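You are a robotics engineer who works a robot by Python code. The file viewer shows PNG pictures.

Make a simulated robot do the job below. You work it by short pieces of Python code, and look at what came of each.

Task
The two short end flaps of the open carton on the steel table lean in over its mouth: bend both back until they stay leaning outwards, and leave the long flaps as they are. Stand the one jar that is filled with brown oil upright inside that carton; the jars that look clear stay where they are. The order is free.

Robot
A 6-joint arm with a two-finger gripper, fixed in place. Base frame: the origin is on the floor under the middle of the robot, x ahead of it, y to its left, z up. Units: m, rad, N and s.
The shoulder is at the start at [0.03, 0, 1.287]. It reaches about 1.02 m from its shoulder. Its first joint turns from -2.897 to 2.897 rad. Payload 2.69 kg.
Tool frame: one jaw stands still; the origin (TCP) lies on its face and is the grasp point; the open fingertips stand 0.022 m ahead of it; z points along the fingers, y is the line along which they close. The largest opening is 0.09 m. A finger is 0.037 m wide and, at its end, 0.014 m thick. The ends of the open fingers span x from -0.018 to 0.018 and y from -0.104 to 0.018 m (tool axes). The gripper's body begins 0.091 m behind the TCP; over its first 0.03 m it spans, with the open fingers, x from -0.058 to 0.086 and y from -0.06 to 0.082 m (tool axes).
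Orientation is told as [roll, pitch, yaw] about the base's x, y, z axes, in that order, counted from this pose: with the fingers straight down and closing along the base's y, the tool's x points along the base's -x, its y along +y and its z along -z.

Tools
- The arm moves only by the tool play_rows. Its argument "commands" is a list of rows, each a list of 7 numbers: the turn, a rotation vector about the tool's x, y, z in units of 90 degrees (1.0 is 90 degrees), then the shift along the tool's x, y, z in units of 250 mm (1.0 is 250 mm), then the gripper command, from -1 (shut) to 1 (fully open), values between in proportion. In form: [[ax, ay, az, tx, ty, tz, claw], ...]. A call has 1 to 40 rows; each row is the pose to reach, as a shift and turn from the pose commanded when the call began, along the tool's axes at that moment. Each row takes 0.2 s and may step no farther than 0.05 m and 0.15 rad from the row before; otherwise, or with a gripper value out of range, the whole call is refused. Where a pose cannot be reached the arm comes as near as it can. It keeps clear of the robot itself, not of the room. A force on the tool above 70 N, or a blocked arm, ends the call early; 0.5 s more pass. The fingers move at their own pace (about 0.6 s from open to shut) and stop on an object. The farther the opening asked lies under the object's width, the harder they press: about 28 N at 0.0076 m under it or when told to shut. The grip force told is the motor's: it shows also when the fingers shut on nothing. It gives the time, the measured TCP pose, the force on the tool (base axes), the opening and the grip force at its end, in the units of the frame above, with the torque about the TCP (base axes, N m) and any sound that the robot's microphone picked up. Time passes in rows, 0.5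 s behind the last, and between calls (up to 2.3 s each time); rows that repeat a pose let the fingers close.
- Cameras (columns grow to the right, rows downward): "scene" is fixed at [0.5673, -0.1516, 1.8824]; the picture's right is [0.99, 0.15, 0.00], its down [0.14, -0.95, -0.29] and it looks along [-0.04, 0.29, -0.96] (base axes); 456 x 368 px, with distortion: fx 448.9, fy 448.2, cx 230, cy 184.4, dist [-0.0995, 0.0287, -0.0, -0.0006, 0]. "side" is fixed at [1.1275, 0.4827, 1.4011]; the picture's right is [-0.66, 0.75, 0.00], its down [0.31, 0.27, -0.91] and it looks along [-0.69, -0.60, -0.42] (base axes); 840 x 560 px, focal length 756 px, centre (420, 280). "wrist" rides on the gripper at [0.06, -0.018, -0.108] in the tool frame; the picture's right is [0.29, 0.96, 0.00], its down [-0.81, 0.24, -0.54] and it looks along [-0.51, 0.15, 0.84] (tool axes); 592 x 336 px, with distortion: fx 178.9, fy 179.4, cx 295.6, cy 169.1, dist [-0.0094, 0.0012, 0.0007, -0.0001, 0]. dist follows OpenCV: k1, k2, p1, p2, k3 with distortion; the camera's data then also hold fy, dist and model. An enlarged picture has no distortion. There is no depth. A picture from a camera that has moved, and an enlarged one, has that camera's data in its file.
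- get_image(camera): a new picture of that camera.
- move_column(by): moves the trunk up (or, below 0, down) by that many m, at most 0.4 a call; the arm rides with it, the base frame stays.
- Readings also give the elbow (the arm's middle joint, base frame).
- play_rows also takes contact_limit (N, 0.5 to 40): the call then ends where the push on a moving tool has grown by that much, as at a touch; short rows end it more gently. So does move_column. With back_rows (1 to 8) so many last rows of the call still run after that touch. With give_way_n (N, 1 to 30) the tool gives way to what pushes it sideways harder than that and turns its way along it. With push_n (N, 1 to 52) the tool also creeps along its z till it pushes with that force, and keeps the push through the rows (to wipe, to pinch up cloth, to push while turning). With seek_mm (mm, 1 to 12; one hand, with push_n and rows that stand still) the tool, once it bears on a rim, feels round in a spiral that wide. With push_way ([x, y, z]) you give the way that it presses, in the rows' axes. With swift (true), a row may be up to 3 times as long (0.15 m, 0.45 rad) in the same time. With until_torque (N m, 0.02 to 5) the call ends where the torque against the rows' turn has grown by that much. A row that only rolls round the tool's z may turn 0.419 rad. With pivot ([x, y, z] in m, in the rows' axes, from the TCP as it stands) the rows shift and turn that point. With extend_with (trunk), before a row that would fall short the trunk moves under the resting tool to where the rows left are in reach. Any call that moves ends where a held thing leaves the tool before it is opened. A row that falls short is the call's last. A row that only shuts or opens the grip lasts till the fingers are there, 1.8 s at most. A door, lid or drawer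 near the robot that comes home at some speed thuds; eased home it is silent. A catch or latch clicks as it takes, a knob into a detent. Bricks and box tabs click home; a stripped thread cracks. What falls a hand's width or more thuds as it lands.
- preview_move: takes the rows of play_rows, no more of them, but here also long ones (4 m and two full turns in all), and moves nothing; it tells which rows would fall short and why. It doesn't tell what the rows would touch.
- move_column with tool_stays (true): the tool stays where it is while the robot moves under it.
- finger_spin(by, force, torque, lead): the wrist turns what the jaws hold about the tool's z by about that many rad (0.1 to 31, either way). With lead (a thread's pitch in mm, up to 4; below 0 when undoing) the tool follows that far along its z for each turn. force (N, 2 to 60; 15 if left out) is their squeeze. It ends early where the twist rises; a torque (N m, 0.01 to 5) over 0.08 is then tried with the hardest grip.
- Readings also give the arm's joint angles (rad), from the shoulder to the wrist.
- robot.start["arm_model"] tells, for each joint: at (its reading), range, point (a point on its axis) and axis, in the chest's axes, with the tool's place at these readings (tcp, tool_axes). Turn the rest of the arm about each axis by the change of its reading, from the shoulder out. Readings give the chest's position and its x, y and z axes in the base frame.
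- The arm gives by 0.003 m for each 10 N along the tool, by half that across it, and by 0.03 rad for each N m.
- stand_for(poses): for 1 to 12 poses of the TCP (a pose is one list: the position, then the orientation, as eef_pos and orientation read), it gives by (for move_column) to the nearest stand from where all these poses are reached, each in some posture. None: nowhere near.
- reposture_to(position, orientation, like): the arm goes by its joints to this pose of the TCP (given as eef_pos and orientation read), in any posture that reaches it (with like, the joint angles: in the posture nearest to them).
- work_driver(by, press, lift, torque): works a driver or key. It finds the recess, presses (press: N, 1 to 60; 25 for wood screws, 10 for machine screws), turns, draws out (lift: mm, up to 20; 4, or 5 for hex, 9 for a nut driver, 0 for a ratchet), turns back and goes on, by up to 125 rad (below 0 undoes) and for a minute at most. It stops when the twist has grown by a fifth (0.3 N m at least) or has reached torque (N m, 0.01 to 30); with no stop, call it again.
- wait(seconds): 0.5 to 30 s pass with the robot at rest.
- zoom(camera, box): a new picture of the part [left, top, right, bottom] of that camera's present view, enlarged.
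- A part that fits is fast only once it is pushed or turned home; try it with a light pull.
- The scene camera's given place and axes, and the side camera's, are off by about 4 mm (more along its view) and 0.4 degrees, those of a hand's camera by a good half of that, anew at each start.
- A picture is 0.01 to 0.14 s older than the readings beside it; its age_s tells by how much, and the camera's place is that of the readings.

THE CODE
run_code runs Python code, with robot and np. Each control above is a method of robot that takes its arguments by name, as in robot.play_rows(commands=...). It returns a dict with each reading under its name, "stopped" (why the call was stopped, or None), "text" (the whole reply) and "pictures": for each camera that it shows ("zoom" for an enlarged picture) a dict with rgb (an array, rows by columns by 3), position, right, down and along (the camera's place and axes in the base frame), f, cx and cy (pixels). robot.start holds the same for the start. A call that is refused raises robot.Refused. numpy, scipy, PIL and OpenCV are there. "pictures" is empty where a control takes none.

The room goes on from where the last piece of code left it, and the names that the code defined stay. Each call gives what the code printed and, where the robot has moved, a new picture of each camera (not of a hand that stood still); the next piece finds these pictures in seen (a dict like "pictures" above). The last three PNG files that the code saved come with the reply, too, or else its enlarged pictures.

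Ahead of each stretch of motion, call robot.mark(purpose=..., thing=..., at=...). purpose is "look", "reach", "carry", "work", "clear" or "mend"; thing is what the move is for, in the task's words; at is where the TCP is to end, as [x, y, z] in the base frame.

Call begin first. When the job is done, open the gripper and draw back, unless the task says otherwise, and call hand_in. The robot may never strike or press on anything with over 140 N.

Request:
begin()

```text
The code runs in /workdir/runs/start0.
time: 0.0
eef_pos: [0.3895, -0.2945, 1.21]
orientation: [0.0, -0.001, 0.0]
wrist_force: [-0.9, -0.7, -0.6]
moment: [0.0, 0.01, -0.01]
opening: 0.0902
grip_force: 0.1
joint angles: [0.675, 0.307, 0.0, 1.979, -0.003, 0.859, -0.674]
elbow: [0.1532, -0.1011, 1.6616]
trunk travel left (down, up): [-0.355, 0.185]
chest position: [-0.0052, -0.0016, 1.2876]
chest axes: [[1.0, -0.0002, 0.0046], [0.0002, 1.0, 0.0009], [-0.0046, -0.0009, 1.0]]
at 0 s; pictures: scene, wrist, side
```

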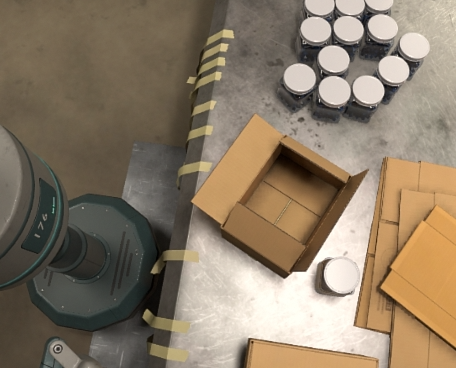

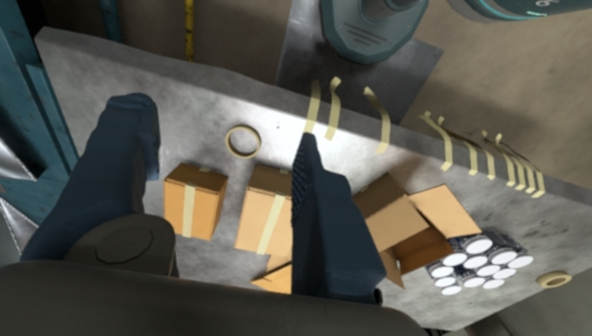

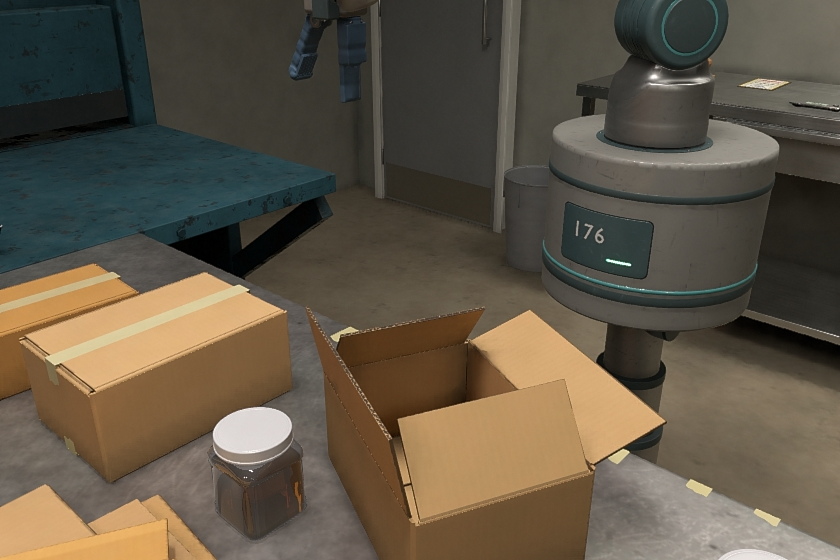

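```python
print(robot.start.keys())
print(robot.start['arm_model'])
for k,p in robot.start['pictures'].items():
    print(k,{a:b for a,b in p.items() if a!='rgb'})
from PIL import Image
z1=robot.zoom(camera='scene',box=[180,100,380,300])['pictures']['zoom']
print({a:b for a,b in z1.items() if a!='rgb'}, z1['rgb'].shape)
z2=robot.zoom(camera='side',box=[280,280,680,560])['pictures']['zoom']
print({a:b for a,b in z2.items() if a!='rgb'}, z2['rgb'].shape)
z3=robot.zoom(camera='side',box=[180,390,340,560])['pictures']['zoom']
print({a:b for a,b in z3.items() if a!='rgb'}, z3['rgb'].shape)
```

```text
dict_keys(['stopped', 'text', 'time', 'eef_pos', 'orientation', 'wrist_force', 'moment', 'opening', 'grip_force', 'joint angles', 'elbow', 'trunk travel left (down, up)', 'chest position', 'chest axes', 'pictures', 'arm_model'])
{'at': [0.67579, 0.30631, 0.0, 1.97903, -0.00314, 0.85905, -0.6737], 'range': [[-2.86234, 2.86234], [-1.46608, 2.05949], [0.0, 0.0], [0.03491, 2.56563], [-2.86234, 2.86234], [-2.00713, 2.00713], [-3.00197, 3.00197]], 'point': [[0.0352, 0.001, -0.1736], [0.036, 0.0012, -0.0005], [0.0651, -0.0217, 0.1154], [0.1625, -0.0986, 0.3738], [0.2531, -0.1714, 0.3248], [0.4024, -0.2919, 0.1574], [0.4018, -0.292, 0.0874]], 'axis': [[-0.0046, -0.0009, -1.0], [0.6256, 0.7802, -0.0036], [0.0, 0.0, 0.0], [0.6256, 0.7802, -0.0036], [0.5863, -0.4732, -0.6576], [0.6239, 0.7815, -0.006], [-0.0083, -0.0011, -1.0]], 'slides': [False, False, False, False, False, False, False], 'tcp': [0.4004, -0.2922, -0.0806], 'tool_axes': [[-1.0, 0.0001, 0.0083], [0.0001, 1.0, -0.0011], [-0.0083, -0.0011, -1.0]]}
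scene {'position': array([ 0.5673, -0.1516,  1.8824]), 'right': array([0.9892, 0.1467, 0.    ]), 'down': array([ 0.1404, -0.9463, -0.2913]), 'along': array([-0.0427,  0.2882, -0.9566]), 'f': 448.9, 'cx': 230.0, 'cy': 184.4, 'fy': 448.2, 'dist': array([-0.0995,  0.0287, -0.    , -0.0006,  0.    ]), 'model': 'radial', 'age_s': 0.023}
wrist {'position': array([ 0.3294, -0.3127,  1.3188]), 'right': array([-2.867e-01,  9.580e-01, -3.000e-04]), 'down': array([0.8082, 0.2421, 0.5369]), 'along': array([ 0.5143,  0.1537, -0.8437]), 'f': 178.9, 'cx': 295.6, 'cy': 169.1, 'fy': 179.4, 'dist': array([-0.0094,  0.0012,  0.0007, -0.0001,  0.    ]), 'model': 'radial', 'age_s': 0.039}
side {'position': array([1.1275, 0.4827, 1.4011]), 'right': array([-0.6576,  0.7534,  0.    ]), 'down': array([ 0.3129,  0.2731, -0.9097]), 'along': array([-0.6853, -0.5982, -0.4153]), 'f': 756.4, 'cx': 420.0, 'cy': 280.0, 'age_s': 0.04}
{'position': array([ 0.5673, -0.1516,  1.8824]), 'right': array([0.9892, 0.1467, 0.    ]), 'down': array([ 0.1404, -0.9463, -0.2913]), 'along': array([-0.0427,  0.2882, -0.9566]), 'f': 821.0, 'cx': 134.2, 'cy': 156.8, 'age_s': 0.023} (373, 456, 3)
{'position': array([1.1275, 0.4827, 1.4011]), 'right': array([-0.6576,  0.7534,  0.    ]), 'down': array([ 0.3129,  0.2731, -0.9097]), 'along': array([-0.6853, -0.5982, -0.4153]), 'f': 1512.9, 'cx': 300.0, 'cy': 0.0, 'age_s': 0.04} (560, 840, 3)
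{'position': array([1.1275, 0.4827, 1.4011]), 'right': array([-0.6576,  0.7534,  0.    ]), 'down': array([ 0.3129,  0.2731, -0.9097]), 'along': array([-0.6853, -0.5982, -0.4153]), 'f': 2491.8, 'cx': 947.1, 'cy': -362.4, 'age_s': 0.04} (560, 840, 3)
at 0 s; pictures: 002_zoom.png, 003_zoom.png, 004_zoom.png
```

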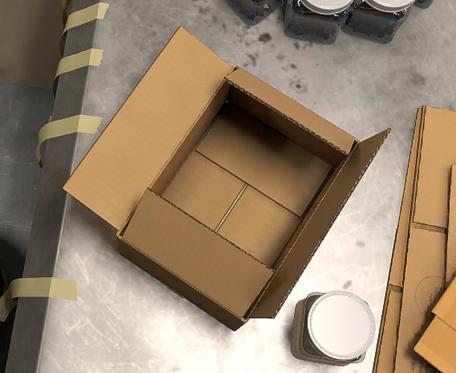

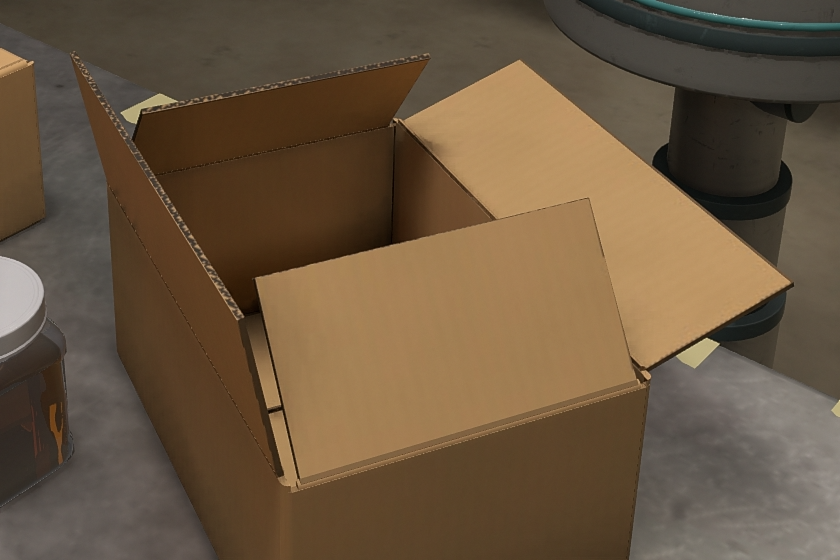

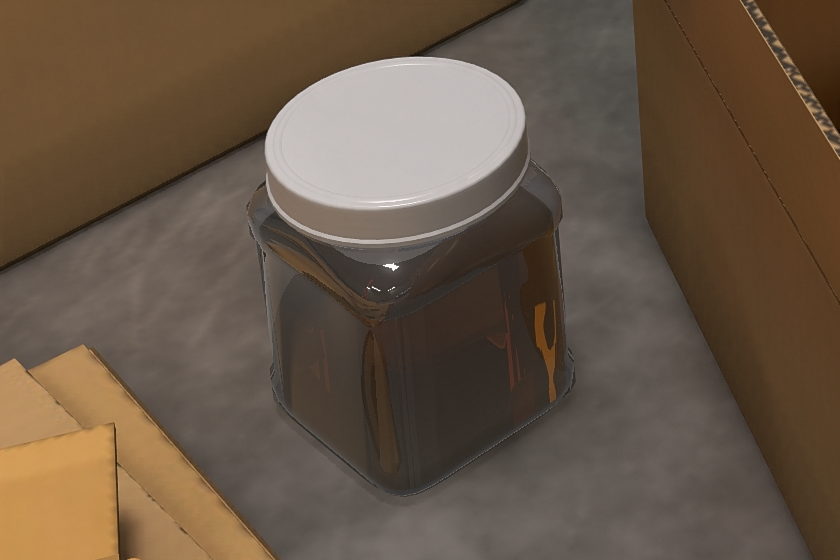

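```python
def Z(cam,box,name=None,scale=2):
    p=robot.zoom(camera=cam,box=box)['pictures']['zoom']
    if name:
        im=Image.fromarray(p['rgb']); 
        if scale!=1: im=im.resize((im.width*scale,im.height*scale),Image.LANCZOS)
        im.save(name)
    q=dict(p); q['f']=p['f']*scale; q['cx']=(p['cx']+0.5)*scale-0.5; q['cy']=(p['cy']+0.5)*scale-0.5
    q['rgb']=np.array(im) if name else p['rgb']
    print(name,p['rgb'].shape,p['f'],p['cx'],p['cy'])
    return q
sA=Z('scene',[180,105,380,285],'a.png',3)
sB=Z('scene',[270,0,440,130],'b.png',2)
sC=Z('scene',[300,240,380,310],'c.png',2)
```

```text
a.png (373, 456, 3) 913.1 123.9 164.1
b.png (373, 456, 3) 1149.6 -102.9 501.7
c.png (373, 456, 3) 2314.3 -347.6 -288.6
at 0 s; pictures: a.png, b.png, c.png
```

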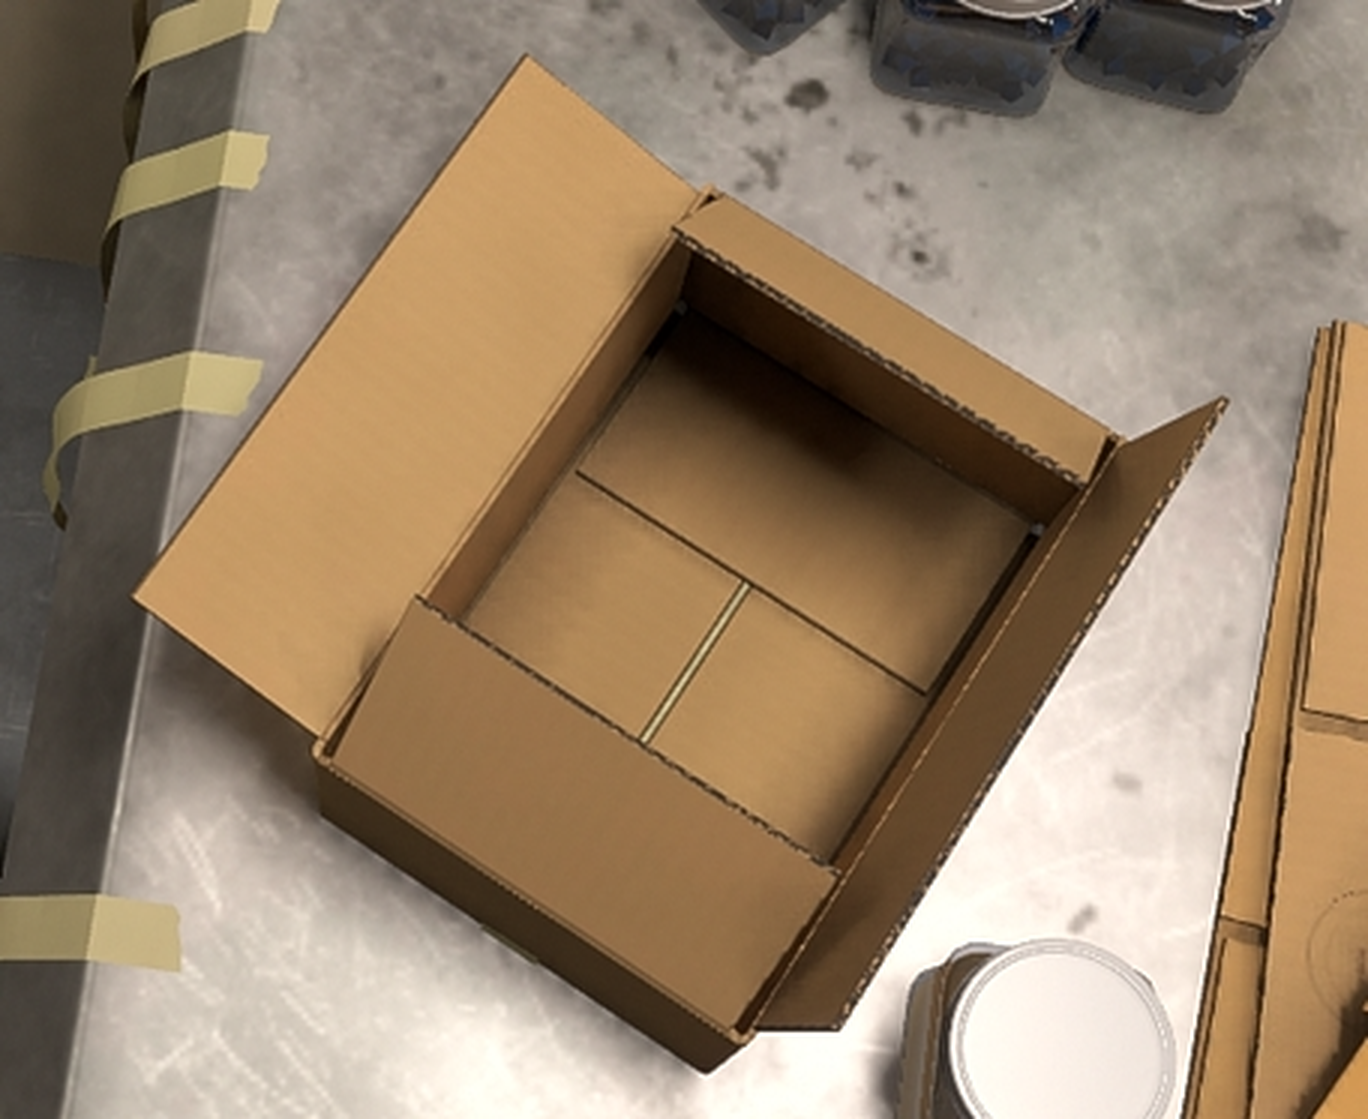

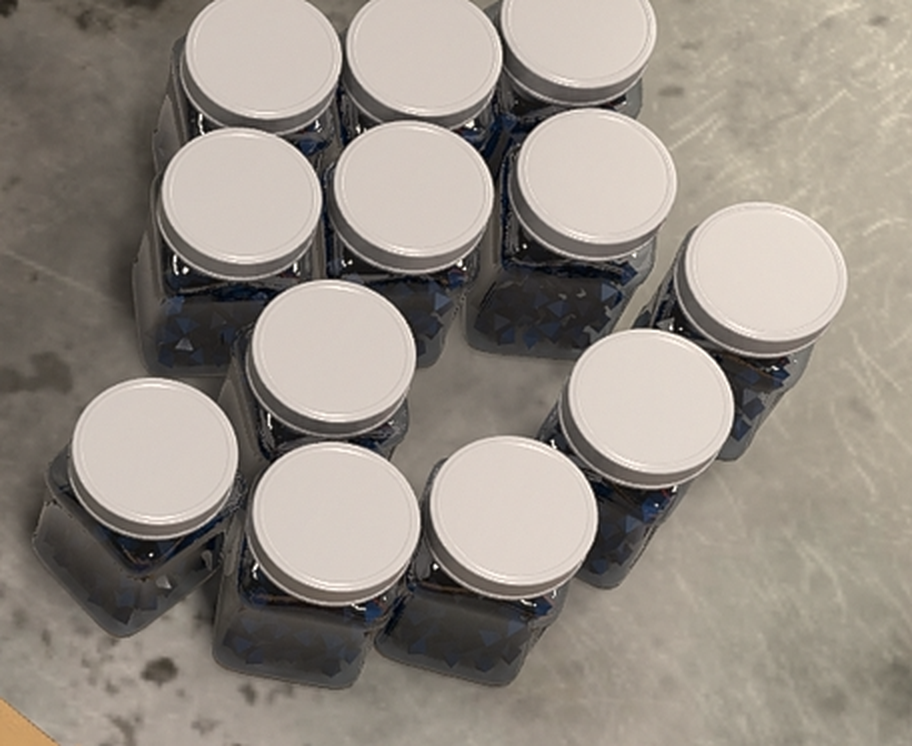

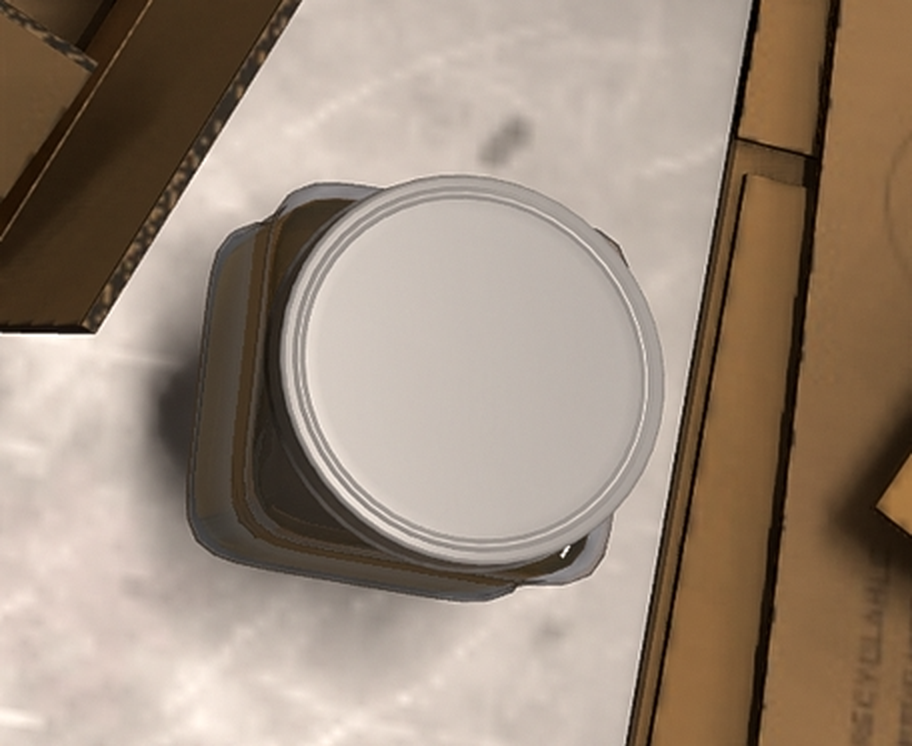

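```python
import cv2
np.set_printoptions(precision=4,suppress=True)
def ray(p,u,v):
    if 'dist' in p and p.get('dist') is not None:
        K=np.array([[p['f'],0,p['cx']],[0,p.get('fy',p['f']),p['cy']],[0,0,1]])
        x,y=cv2.undistortPoints(np.array([[[u,v]]],float),K,np.array(p['dist']))[0,0]
    else:
        x=(u-p['cx'])/p['f']; y=(v-p['cy'])/p['f']
    d=p['along']+x*p['right']+y*p['down']
    return np.array(p['position']),d/np.linalg.norm(d)
def tri(*obs):
    A=np.zeros((3,3));b=np.zeros(3);R=[]
    for p,u,v in obs:
        o,d=ray(p,u,v);M=np.eye(3)-np.outer(d,d);A+=M;b+=M@o;R.append((o,M))
    X=np.linalg.solve(A,b)
    return X,[round(float(np.linalg.norm(M@(X-o))),4) for o,M in R]
def onz(p,u,v,z):
    o,d=ray(p,u,v);return o+d*(z-o[2])/d[2]
def proj(p,X):
    d=np.array(X)-p['position'];x=d@p['right']/(d@p['along']);y=d@p['down']/(d@p['along'])
    if 'dist' in p and p.get('dist') is not None:
        k1,k2,p1,p2,k3=p['dist'];r2=x*x+y*y;s=1+k1*r2+k2*r2*r2+k3*r2**3
        x,y=x*s+2*p1*x*y+p2*(r2+2*x*x),y*s+p1*(r2+2*y*y)+2*p2*x*y
    return np.array([p['cx']+p['f']*x,p['cy']+p.get('fy',p['f'])*y])
C={'N_topW':((675,231),(589,198)),'N_topE':((1083,485),(256,277)),'N_hW':((720,195),(636,381)),'N_hE':((1108,436),(300,480)),
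'S_topE':((838,873),(142,112)),'S_topW':((417,598),(430,55)),'E_topS':((842,1028),(73,52)),'E_topN':((1226,399),(241,319)),
'W_topS':((134,597),(520,61)),'W_topN':((526,55),(793,285)),'NE':((1120,440),(288,487)),'NW':((710,187),(648,377)),'SW':((314,750),(397,122)),'SE':((742,1040),(108,185)),
'SEbot':((706,1073),(118,352))}
P={}
for k,(a,b) in C.items():
    P[k],e=tri((sA,*a),(z2,*b));print(k,P[k],e)
print('lid',tri((sC,472,368),(z3,396,133)))
```

```text
N_topW [0.6151 0.2043 1.0456] [0.0001, 0.0001]
N_topE [0.7549 0.1355 1.046 ] [0.0012, 0.0012]
N_hW [0.634  0.2469 0.9799] [0.0016, 0.0016]
N_hE [0.7766 0.1775 0.9803] [0.0008, 0.0008]
S_topE [0.6897 0.0002 1.0459] [0.0013, 0.0013]
S_topW [0.5489 0.0682 1.046 ] [0.0001, 0.0001]
E_topS [ 0.692  -0.0478  1.0635] [0.0002, 0.0002]
E_topN [0.7944 0.165  1.0617] [0.0016, 0.0016]
W_topS [0.4555 0.0652 1.0059] [0.0002, 0.0002]
W_topN [0.5583 0.2796 1.0045] [0.0009, 0.0009]
NE [0.7814 0.1764 0.9796] [0.0015, 0.0015]
NW [0.6298 0.2496 0.9807] [0.001, 0.001]
SW [0.5213 0.028  0.9798] [0.0008, 0.0008]
SE [ 0.6741 -0.0464  0.9785] [0.0014, 0.0014]
SEbot [ 0.6747 -0.0469  0.8696] [0.0008, 0.0008]
lid (array([ 0.7797, -0.0332,  0.9678]), [0.0008, 0.0008])
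at 0 s; pictures: none, as the robot has not moved
```

```python
g1=Z('side',[260,0,410,110],'a.png',1)
w1=Z('wrist',[0,0,592,336],'b.png',2)
cen=(P['NE']+P['NW']+P['SW']+P['SE'])/4
U=(P['NE']+P['NW']-P['SE']-P['SW']);U[2]=0;U/=np.linalg.norm(U)
W=np.array([U[1],-U[0],0]);ZZ=np.array([0,0,1.])
cen0=cen.copy();cen0[2]=0
def loc(X): d=np.array(X)-cen0; return np.array([d@U,d@W,d[2]])
print(cen,U,np.degrees(np.arctan2(U[1],U[0])))
for k in P: print(k,loc(P[k]))
# lid
for uv in [(281,365),(664,380),(460,175),(480,566)]:
    print(onz(sC,*uv,0.965))
for uv in [(265,165),(527,115)]:
    print(onz(z3,*uv,0.966))
for uv in [(155,450),(335,517),(513,510),(650,400),(762,270),(333,350)]:
    X=onz(sB,*uv,0.968);print(X,loc(X))
sc=robot.start['pictures']['scene']
for uv in [(250,340),(378,359)]:
    X=onz(sc,*uv,0.98);print(X,loc(X))
```

```text
a.png (560, 840, 3) 3850.9 852.7 1425.5
b.png (335, 592, 3) 175.3 295.3 169.0
[0.6516 0.1019 0.9796] [0.4368 0.8995 0.    ] 64.09817857479702
N_topW [ 0.0761 -0.0776  1.0456]
N_topE [0.0754 0.0782 1.046 ]
N_hW [ 0.1228 -0.0792  0.9799]
N_hE [0.1225 0.0794 0.9803]
S_topE [-0.0748  0.0787  1.0459]
S_topW [-0.0752 -0.0777  1.046 ]
E_topS [-0.117   0.1017  1.0635]
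E_topN [0.1191 0.1008 1.0617]
W_topS [-0.1187 -0.1604  1.0059]
W_topN [ 0.1191 -0.1616  1.0045]
NE [0.1237 0.0842 0.9796]
NW [ 0.1233 -0.0842  0.9807]
SW [-0.1234 -0.085   0.9798]
SE [-0.1236  0.085   0.9785]
SEbot [-0.1238  0.0857  0.8696]
[ 0.7428 -0.0373  0.965 ]
[ 0.8169 -0.0292  0.965 ]
[0.7746 0.0048 0.965 ]
[ 0.7841 -0.0697  0.965 ]
[ 0.8132 -0.0517  0.966 ]
[ 0.7478 -0.0139  0.966 ]
[0.6483 0.4046 0.968 ] [ 0.2708 -0.1353  0.968 ]
[0.7308 0.3829 0.968 ] [ 0.2873 -0.0515  0.968 ]
[0.8089 0.398  0.968 ] [0.335  0.0121 0.968 ]
[0.8669 0.4628 0.968 ] [0.4187 0.036  0.968 ]
[0.9153 0.5387 0.968 ] [0.5081 0.0463 0.968 ]
[0.7232 0.4676 0.968 ] [ 0.3602 -0.0954  0.968 ]
[ 0.611  -0.1837  0.98  ] [-0.2747  0.0882  0.98  ]
[ 0.8602 -0.1856  0.98  ] [-0.1675  0.3132  0.98  ]
at 0 s; pictures: a.png, b.png
```

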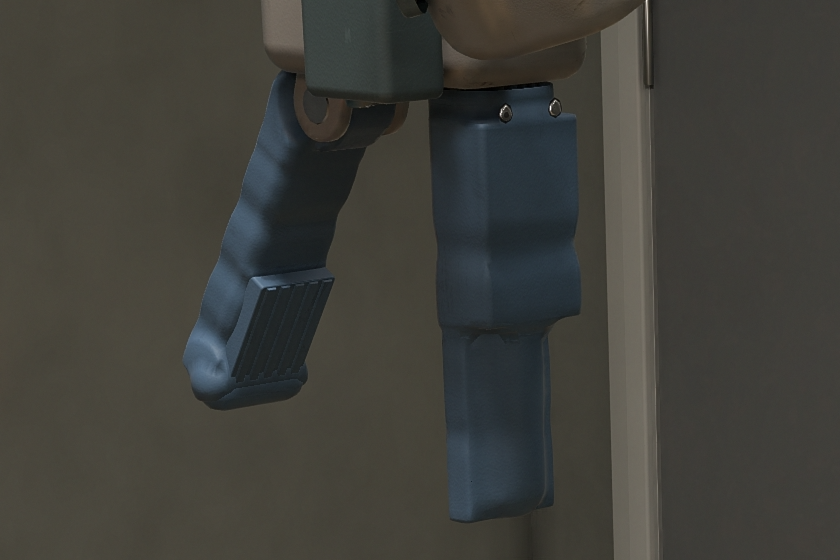

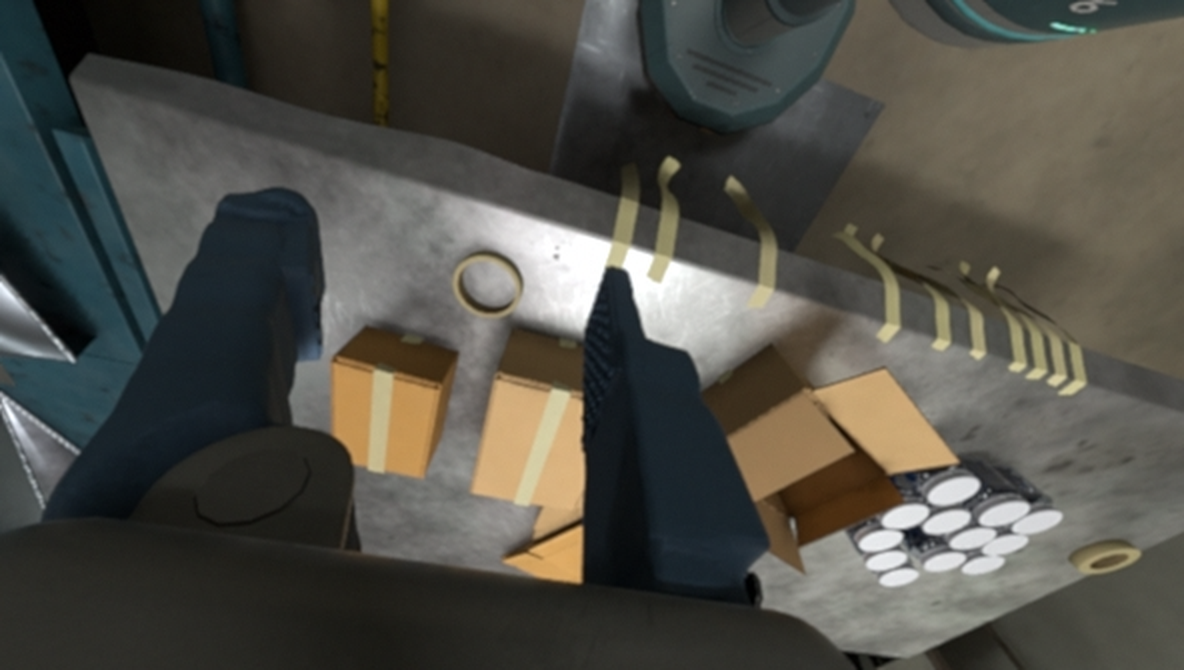

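```python
from scipy.spatial.transform import Rotation as Rot
R0=np.diag([-1.,1,-1])
def Rof(o): return Rot.from_euler('xyz',o).as_matrix()@R0
tcp=np.array(robot.start['eef_pos']);Rt=Rof(robot.start['orientation'])
def onplane(p,u,v,pt,n):
    o,d=ray(p,u,v);return o+d*((pt-o)@n)/(d@n)
def tl(X): return Rt.T@(X-tcp)
for n,uv,xo in [('fix tip inner',(449,518),.018),('fix tip outer',(472,522),.018),('fix step',(485,333),.018),('fix step in',(440,328),.018),('fix top',(487,122),.018),('fix top in',(430,100),.018),('fix tip far',(553,505),-.018),('fix step far',(580,315),-.018),
 ('pivot',(314,107),.018),('pad top',(265,290),.014),('pad bot',(235,380),.014),('pad top far',(333,279),-.014),('pad bot far',(304,368),-.014),('tip',(215,408),.018),('tipfar',(300,395),-.018),('back',(183,360),.018),('backtop',(276,75),.018)]:
    print(n,tl(onplane(g1,*uv,tcp+np.array([xo,0,0]),np.array([1.,0,0]))))
print(tl(tri((g1,333,279),(w1,320,357))[0]),tri((g1,333,279),(w1,320,357))[1])
# jar body
for uv in [(400,494),(273,392),(575,380)]:
    print('side bottom',onz(z3,*uv,0.869))
for uv in [(222,232),(190,535),(215,555),(490,600)]:
    print('scene bottom',onz(sC,*uv,0.872))
for uv in [(300,186),(600,565),(615,238),(245,535)]:
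    print('scene top',onz(sC,*uv,0.94))
jc=np.array([0.7797,-0.0332,0])
dirc=z3['position']-jc;dirc[2]=0;dirc/=np.linalg.norm(dirc)
for uv in [(385,203),(385,211),(385,240),(385,247)]:
    print(onplane(z3,*uv,jc+dirc*0.0375,dirc))
```

```text
fix tip inner [-0.018   0.0035  0.0185]
fix tip outer [-0.018   0.0125  0.0184]
fix step [-0.018   0.0204 -0.0319]
fix step in [-0.018   0.0032 -0.0315]
fix top [-0.0181  0.0242 -0.085 ]
fix top in [-0.0181  0.0032 -0.089 ]
fix tip far [0.018  0.0071 0.0199]
fix step far [ 0.018   0.0198 -0.0325]
pivot [-0.0181 -0.0422 -0.0844]
pad top [-0.014  -0.0714 -0.0339]
pad bot [-0.014  -0.0867 -0.0078]
pad top far [ 0.014  -0.0745 -0.0336]
pad bot far [ 0.014  -0.0891 -0.0074]
tip [-0.018  -0.0914  0.    ]
tipfar [ 0.018  -0.0962  0.0015]
back [-0.018  -0.1041 -0.0119]
backtop [-0.0181 -0.0568 -0.0916]
[-0.0008 -0.0622 -0.0397] [0.0045, 0.0045]
side bottom [ 0.8107 -0.0069  0.869 ]
side bottom [ 0.8096 -0.0714  0.869 ]
side bottom [ 0.7446 -0.0052  0.869 ]
scene bottom [0.7456 0.0008 0.872 ]
scene bottom [ 0.7446 -0.064   0.872 ]
scene bottom [ 0.7502 -0.0674  0.872 ]
scene bottom [ 0.8086 -0.0681  0.872 ]
scene top [0.7484 0.0021 0.94  ]
scene top [ 0.8135 -0.0638  0.94  ]
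scene top [0.8122 0.0009 0.94  ]
scene top [ 0.7434 -0.0683  0.94  ]
[ 0.8055 -0.0053  0.9714]
[ 0.8057 -0.0055  0.9688]
[ 0.8064 -0.006   0.959 ]
[ 0.8066 -0.0061  0.9566]
at 0 s; pictures: none, as the robot has not moved
```

```python
from scipy.spatial.transform import Slerp
from scipy.spatial import cKDTree
def Rtool(yaw,lean=0):
    # lean>0: fingers point toward the fixed jaw's side
    return Rot.from_euler('z',yaw,degrees=True).as_matrix()@Rot.from_euler('x',lean,degrees=True).as_matrix()@R0
cmd={'p':np.array(robot.start['eef_pos']),'R':Rof(robot.start['orientation']),'g':1.0}
def rows_of(poses):
    out=[]
    for p,R,g in poses:
        rv=Rot.from_matrix(cmd['R'].T@R).as_rotvec()/(np.pi/2)
        t=cmd['R'].T@(np.array(p)-cmd['p'])/0.25
        out.append([*map(float,rv),*map(float,t),float(g)])
    return out
def show(r):
    print({k:r[k] for k in ['stopped','time','eef_pos','orientation','wrist_force','moment','opening','grip_force','joint angles']})
    for l in r['text'].splitlines():
        if 'sound' in l.lower() or 'short' in l.lower(): print(l)
def play(poses,**kw):
    r=robot.play_rows(commands=rows_of(poses),**kw);show(r)
    if r['stopped']:
        cmd['p']=np.array(r['eef_pos']);cmd['R']=Rof(r['orientation']);print(r['text'])
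    else:
        cmd['p']=np.array(poses[-1][0],float);cmd['R']=poses[-1][1]
    cmd['g']=poses[-1][2]
    print('err',np.array(r['eef_pos'])-poses[-1][0],Rot.from_matrix(Rof(r['orientation'])@poses[-1][1].T).as_rotvec())
    return r
def bez(ctrl,t):
    c=[np.array(x,float) for x in ctrl]
    while len(c)>1: c=[a*(1-t)+b*t for a,b in zip(c[:-1],c[1:])]
    return c[0]
def ss(t): t=min(1,max(0,t));return t*t*(3-2*t)
def sl(Ra,Rb,t): return Ra@Rot.from_rotvec(Rot.from_matrix(Ra.T@Rb).as_rotvec()*t).as_matrix()
def steps(poses):
    ps=[(cmd['p'],cmd['R'],0)]+list(poses)
    return max(np.linalg.norm(a[0]-b[0]) for a,b in zip(ps[:-1],ps[1:])),max(Rot.from_matrix(a[1].T@b[1]).magnitude() for a,b in zip(ps[:-1],ps[1:]))
def boxpts(lo,hi,s=0.004):
    ax=[np.linspace(a,b,max(2,int((b-a)/s)+1)) for a,b in zip(lo,hi)]
    G=np.stack(np.meshgrid(*ax,indexing='ij'),-1).reshape(-1,3)
    m=np.any(np.isclose(G,lo)|np.isclose(G,hi),1);return G[m]
def hand(ang):
    mv=boxpts([-.018,-.017,0],[.018,0,.098]);a=np.radians(ang)
    mv=np.c_[mv[:,0],-.045+mv[:,1]*np.cos(a)-mv[:,2]*np.sin(a),-.084+mv[:,1]*np.sin(a)+mv[:,2]*np.cos(a)]
    return {'fix':np.r_[boxpts([-.018,0,-.032],[.018,.015,.022]),boxpts([-.02,0,-.091],[.02,.024,-.032])],'mov':mv,'body':boxpts([-.058,-.06,-.121],[.086,.082,-.091],.006)}
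def quad(a,b,c,d,s=0.003):
    n=int(np.linalg.norm(b-a)/s)+2;m=int(np.linalg.norm(d-a)/s)+2
    i,j=np.meshgrid(np.linspace(0,1,n),np.linspace(0,1,m));i=i.reshape(-1,1);j=j.reshape(-1,1)
    return (a*(1-i)+b*i)*(1-j)+(d*(1-i)+c*i)*j
dn=np.array([0,0,-.112])
env={'E':quad(P['SE'],P['NE'],P['E_topN'],P['E_topS']),'W':quad(P['SW'],P['NW'],P['W_topN'],P['W_topS']),
'N':quad(P['NW'],P['NE'],P['N_topE'],P['N_topW']),'S':quad(P['SW'],P['SE'],P['S_topE'],P['S_topW']),
'walls':np.concatenate([quad(P[a],P[b],P[b]+dn,P[a]+dn) for a,b in [('SE','NE'),('NE','NW'),('NW','SW'),('SW','SE')]]),
'box2':boxpts([.60,-.34,.87],[.87,-.18,.99],.006)}
trees={k:cKDTree(v) for k,v in env.items()}
def clear(poses,H,thr=0.04):
    res={}
    for i,(p,R,g) in enumerate(poses):
        for hk,hv in H.items():
            X=hv@R.T+p
            for ek,t in trees.items():
                d=t.query(X,distance_upper_bound=thr)[0];j=d.argmin()
                if d[j]<res.get((hk,ek),(thr,))[0]: res[(hk,ek)]=(round(float(d[j]),4),i,hv[j])
    for k,v in res.items(): print(k,v)
Rg=Rtool(-90,10);print(Rg)
pre=np.array([0.826,-0.040,1.035])
n=22
ctrl=[cmd['p'],[0.60,-0.27,1.20],[0.826,-0.14,1.14],pre]
path1=[(bez(ctrl,ss(i/n)*0.7+0.3*np.sin(np.pi/2*i/n)),sl(cmd['R'],Rg,ss(i/(n-3))),1) for i in range(1,n+1)]
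print(steps(path1));clear(path1,hand(31))
gp=np.array([0.823,-0.033,0.967])
print('grasp');clear([(pre+(gp-pre)*t,Rg,1) for t in np.linspace(0,1,8)],hand(31))
print(robot.preview_move(commands=rows_of(path1+[(gp,Rg,1)]))['text'])
```

```text
[[-0.      0.9848  0.1736]
 [ 1.      0.      0.    ]
 [ 0.      0.1736 -0.9848]]
(np.float64(0.0394476340917804), 0.12448804711513381)
('mov', 'E') (0.0179, 21, array([ 0.018 , -0.11  , -0.0088]))
('mov', 'S') (0.0322, 21, array([ 0.018 , -0.11  , -0.0088]))
grasp
('mov', 'E') (0.0179, 0, array([ 0.018 , -0.11  , -0.0088]))
('mov', 'S') (0.0322, 0, array([ 0.018 , -0.11  , -0.0088]))
('mov', 'walls') (0.0216, 7, array([ 0.018 , -0.11  , -0.0088]))
('body', 'E') (0.0043, 7, array([ 0.086, -0.06 , -0.109]))
every row is in reach
at 0 s; pictures: scene, wrist, side
```

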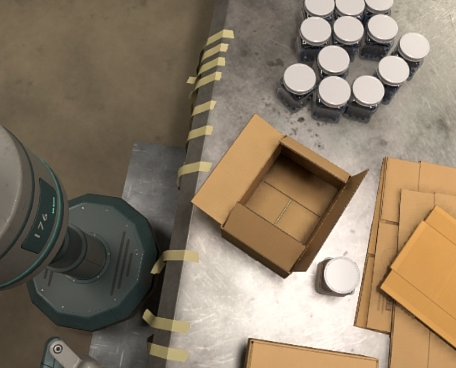

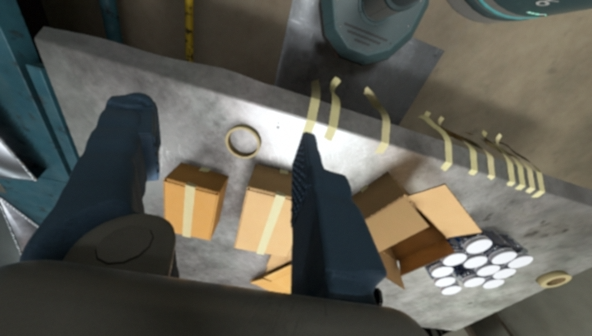

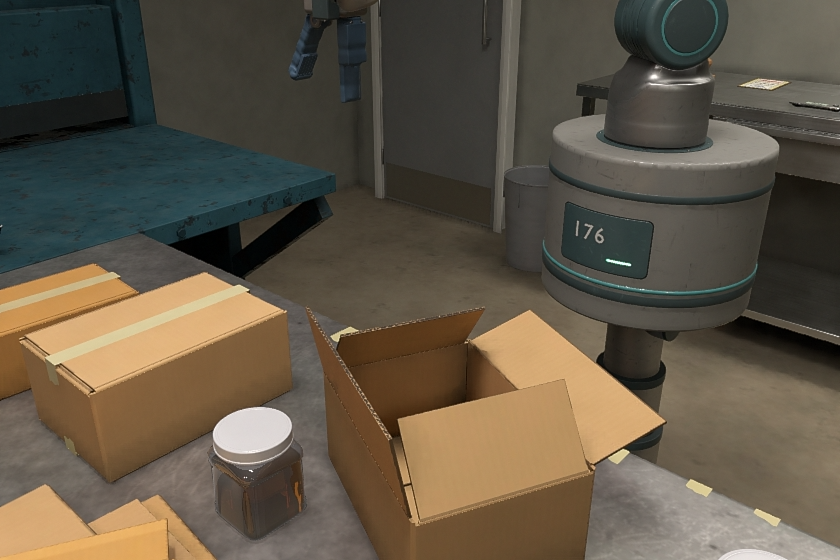

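```python
robot.mark(purpose='reach',thing='jar filled with brown oil',at=[float(x) for x in gp])
r=play(path1)
h1=Z('side',[80,130,440,560],'a.png',1)
h2=Z('side',[150,300,360,500],'b.png',1)
h3=Z('wrist',[60,20,420,260],'c.png',2)
```

```text
{'stopped': None, 'time': 5.6, 'eef_pos': [0.8262, -0.0382, 1.0346], 'orientation': [0.174, 0.001, -1.567], 'wrist_force': [1.0, 0.4, 0.1], 'moment': [0.02, 0.0, 0.02], 'opening': 0.0902, 'grip_force': 0.0, 'joint angles': [0.051, 1.265, 0.0, 0.691, 0.01, 1.014, 1.511]}
err [ 0.0002  0.0018 -0.0004] [0.001  0.0005 0.0038]
a.png (560, 840, 3) 985.1 547.0 195.3
b.png (560, 840, 3) 2118.0 882.0 -56.0
c.png (335, 592, 3) 246.1 374.2 208.5
at 6 s; pictures: scene, wrist, side, a.png, b.png, c.png
```

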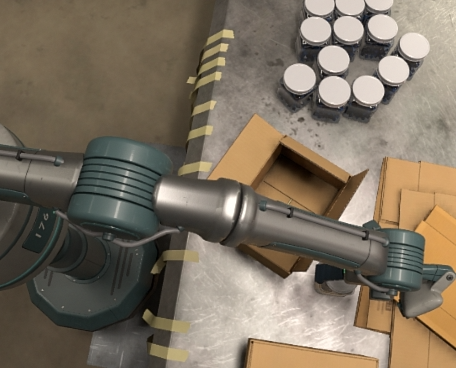

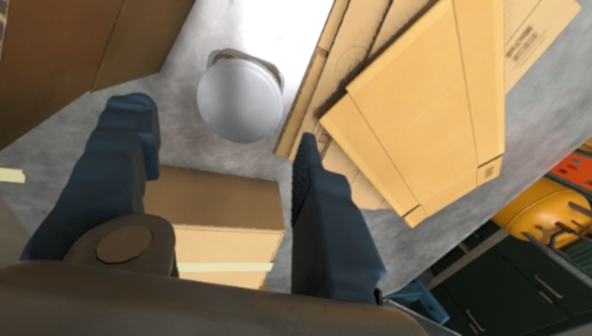

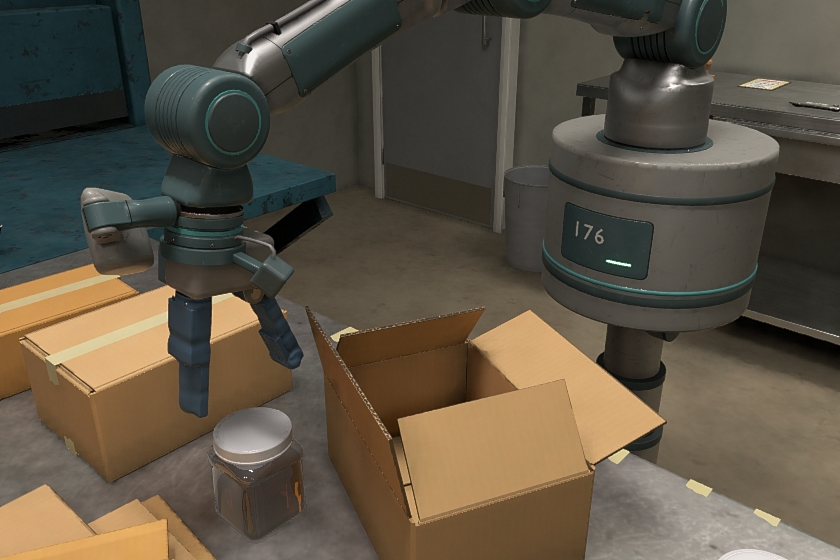

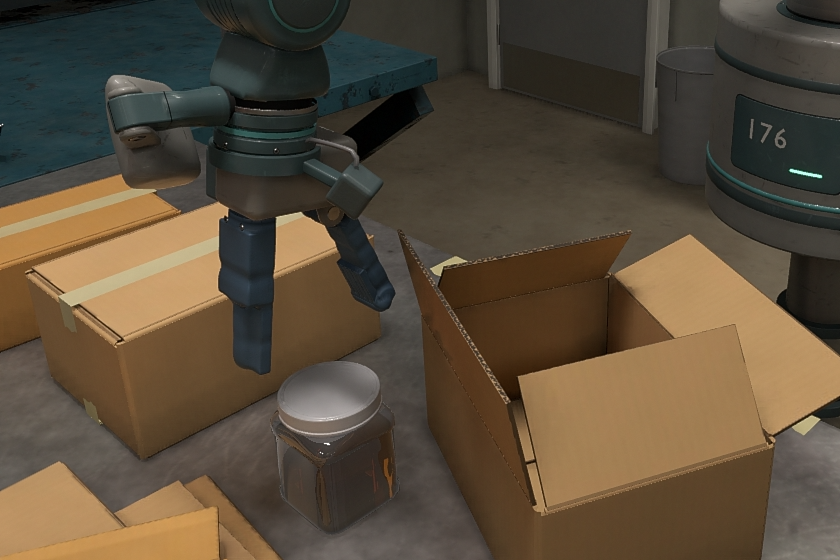

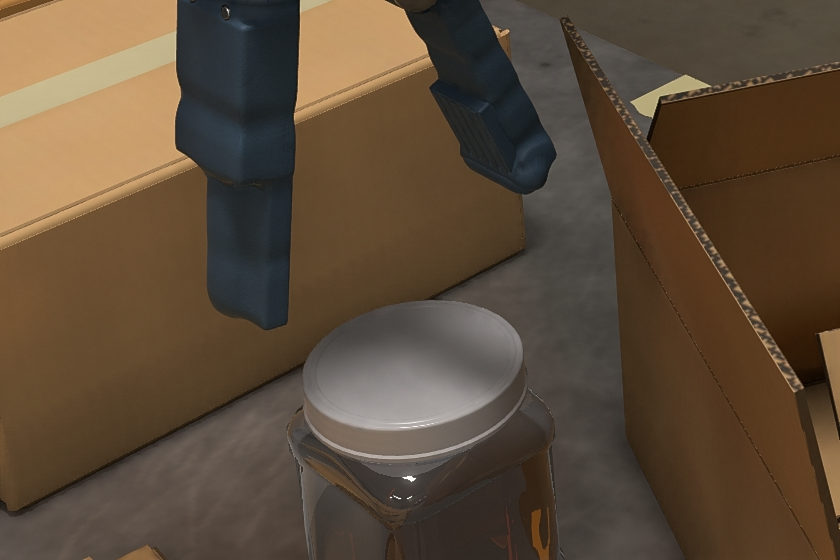

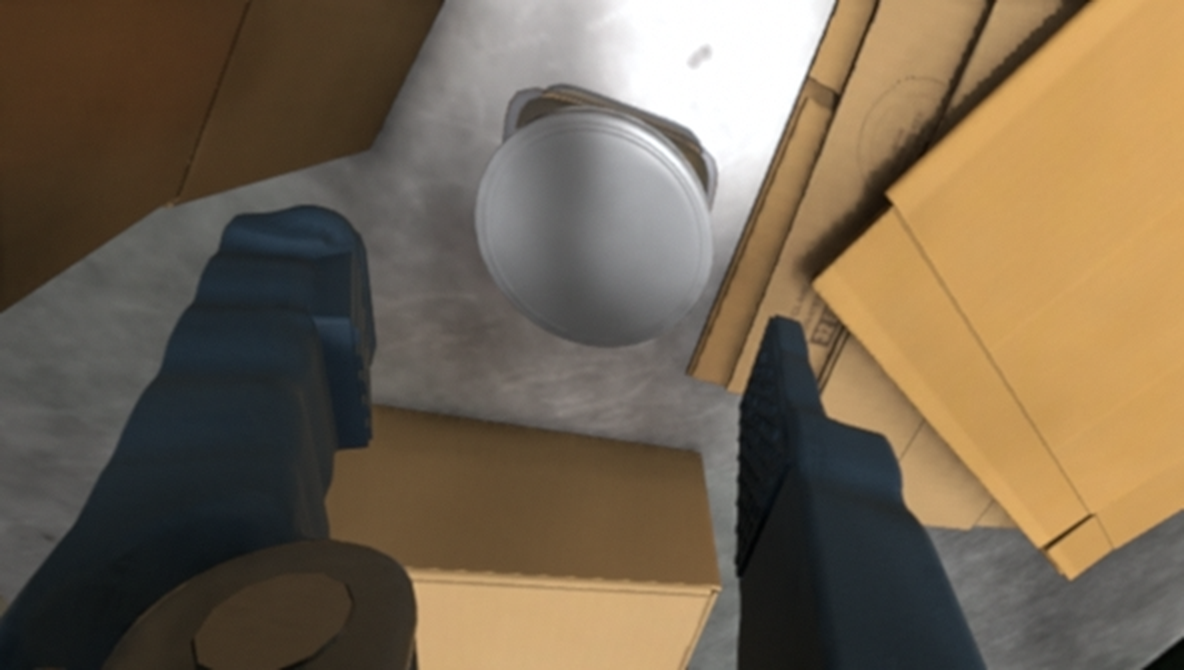

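```python
from scipy.optimize import least_squares
def fitc(X):
    X=np.array(X)[:,:2];r=least_squares(lambda q:np.linalg.norm(X-q[:2],axis=1)-q[2],[*X.mean(0),.04]);return r.x,np.abs(r.fun).max()
pw=[(476,212),(490,275),(540,330),(610,347),(675,325),(711,250),(690,175),(640,127),(580,113),(520,132)]
for z in [.962,.966,.970,.974]:
    print(z,fitc([onz(h3,*uv,z) for uv in pw]),fitc([onz(sC,*uv,z) for uv in [(281,365),(664,380),(460,175),(480,566)]]),onz(z3,396,131,z))
print(tri((h3,176,203),(z2,108,185),(sA,742,1040)),tri((h3,371,149),(z2,118,352),(sA,706,1073)))
tcp=np.array(r['eef_pos']);Rt=Rof(r['orientation'])
for q in [(.018,0,.022),(.018,.014,.022),(-.018,.014,.022),(-.018,0,.022)]:
    print(q,proj(h2,tcp+Rt@q),proj(h3,tcp+Rt@q))
X,e=tri((seen['scene'],424,303),(seen['side'],120,235));print(tl(X),e)
X,e=tri((seen['scene'],447,278),(seen['side'],98,205));print(tl(X),e)
k1=Z('scene',[340,210,456,330],'a.png',2)
k2=Z('side',[70,160,320,330],'b.png',1)
```

```text
0.962 (array([ 0.7858, -0.0318,  0.0386]), np.float64(0.0007904013866310636)) (array([ 0.7805, -0.032 ,  0.0375]), np.float64(0.000134095264359195)) [ 0.7751 -0.0414  0.962 ]
0.966 (array([ 0.7859, -0.0306,  0.0377]), np.float64(0.0007725593678320694)) (array([ 0.7796, -0.0325,  0.0374]), np.float64(0.00013351249474442134)) [ 0.7783 -0.0367  0.966 ]
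0.97 (array([ 0.7861, -0.0294,  0.0368]), np.float64(0.0007547173491538189)) (array([ 0.7786, -0.0331,  0.0372]), np.float64(0.00013292972515661222)) [ 0.7815 -0.0319  0.97  ]
0.974 (array([ 0.7862, -0.0282,  0.0359]), np.float64(0.0007368753303088546)) (array([ 0.7777, -0.0336,  0.037 ]), np.float64(0.00013234695557109988)) [ 0.7847 -0.0271  0.974 ]
(array([ 0.6755, -0.0457,  0.9762]), [0.0034, 0.0029, 0.0022]) (array([ 0.677 , -0.0454,  0.8677]), [0.0049, 0.0031, 0.0028])
(0.018, 0, 0.022) [299.3851 334.1262] [757.7216 299.1515]
(0.018, 0.014, 0.022) [260.8859 347.2283] [805.8723 313.3977]
(-0.018, 0.014, 0.022) [195.4282 303.9205] [765.9679 418.1403]
(-0.018, 0, 0.022) [233.7242 291.888 ] [723.0682 407.0979]
[-0.0457  0.0558 -0.1372] [0.0048, 0.0048]
[-0.0109  0.0856 -0.171 ] [0.0012, 0.0012]
a.png (373, 456, 3) 1334.2 -257.5 -76.7
b.png (560, 840, 3) 2491.8 1161.2 395.3
at 6 s; pictures: a.png, b.png
```

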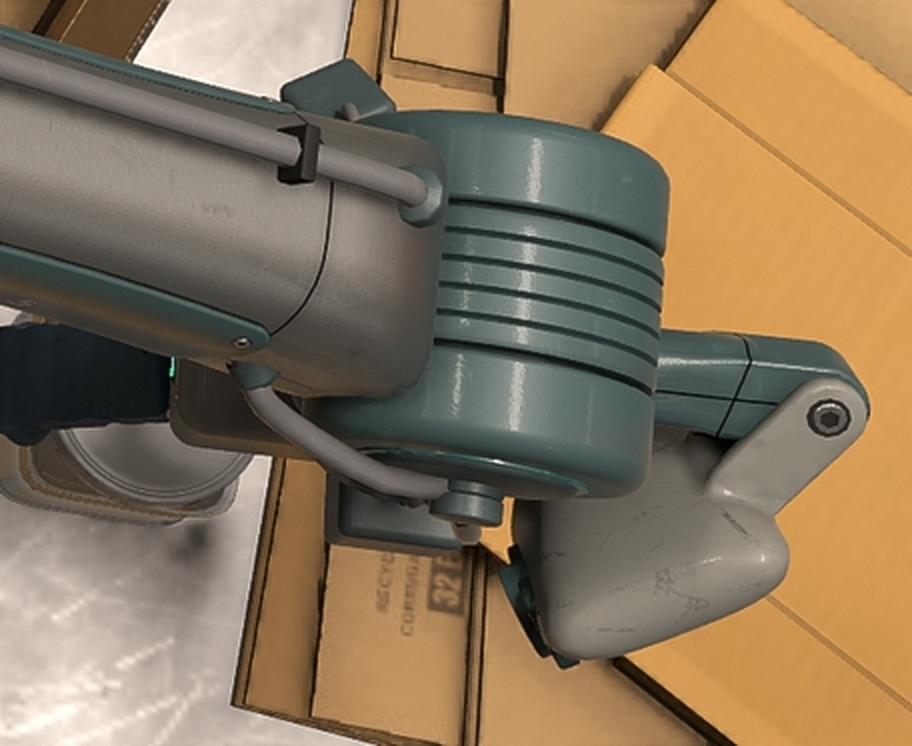

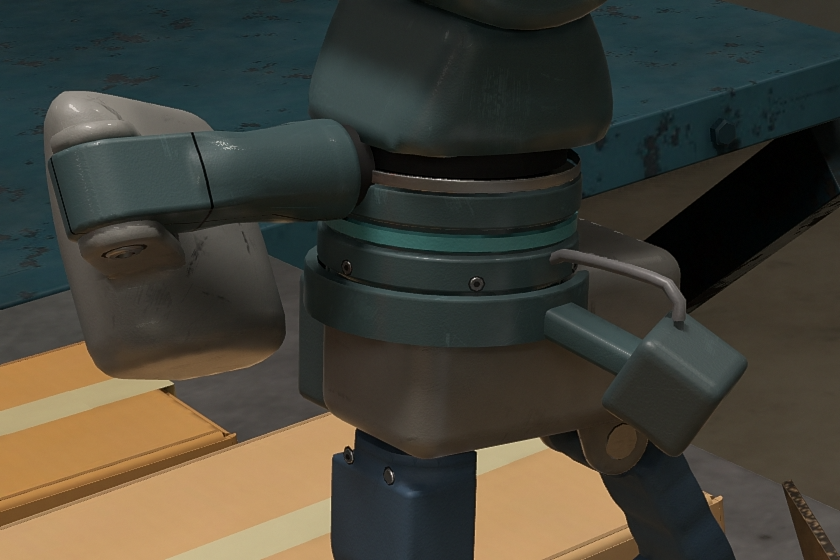

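```python
gp=np.array([0.8243,-0.0325,0.965])
robot.mark(purpose='reach',thing='jar filled with brown oil',at=[float(x) for x in gp])
n=8;c=[cmd['p'],[0.8248,-0.0325,1.005],gp]
r=play([(bez(c,ss(i/n)),Rg,1) for i in range(1,n+1)])
h2=Z('side',[150,300,400,550],'b.png',1)
h3=Z('wrist',[60,20,420,260],'c.png',2)
```

```text
{'stopped': None, 'time': 7.7, 'eef_pos': [0.8258, -0.0305, 0.9644], 'orientation': [0.174, 0.001, -1.567], 'wrist_force': [-1.1, 0.0, -0.8], 'moment': [0.01, 0.01, 0.01], 'opening': 0.0902, 'grip_force': 0.1, 'joint angles': [0.042, 1.372, 0.0, 0.661, 0.009, 0.937, 1.52]}
err [ 0.0015  0.002  -0.0006] [0.001  0.0005 0.0038]
b.png (560, 840, 3) 1694.4 744.8 -44.8
c.png (335, 592, 3) 246.1 374.2 208.5
at 8 s; pictures: scene, wrist, side, b.png, c.png
```

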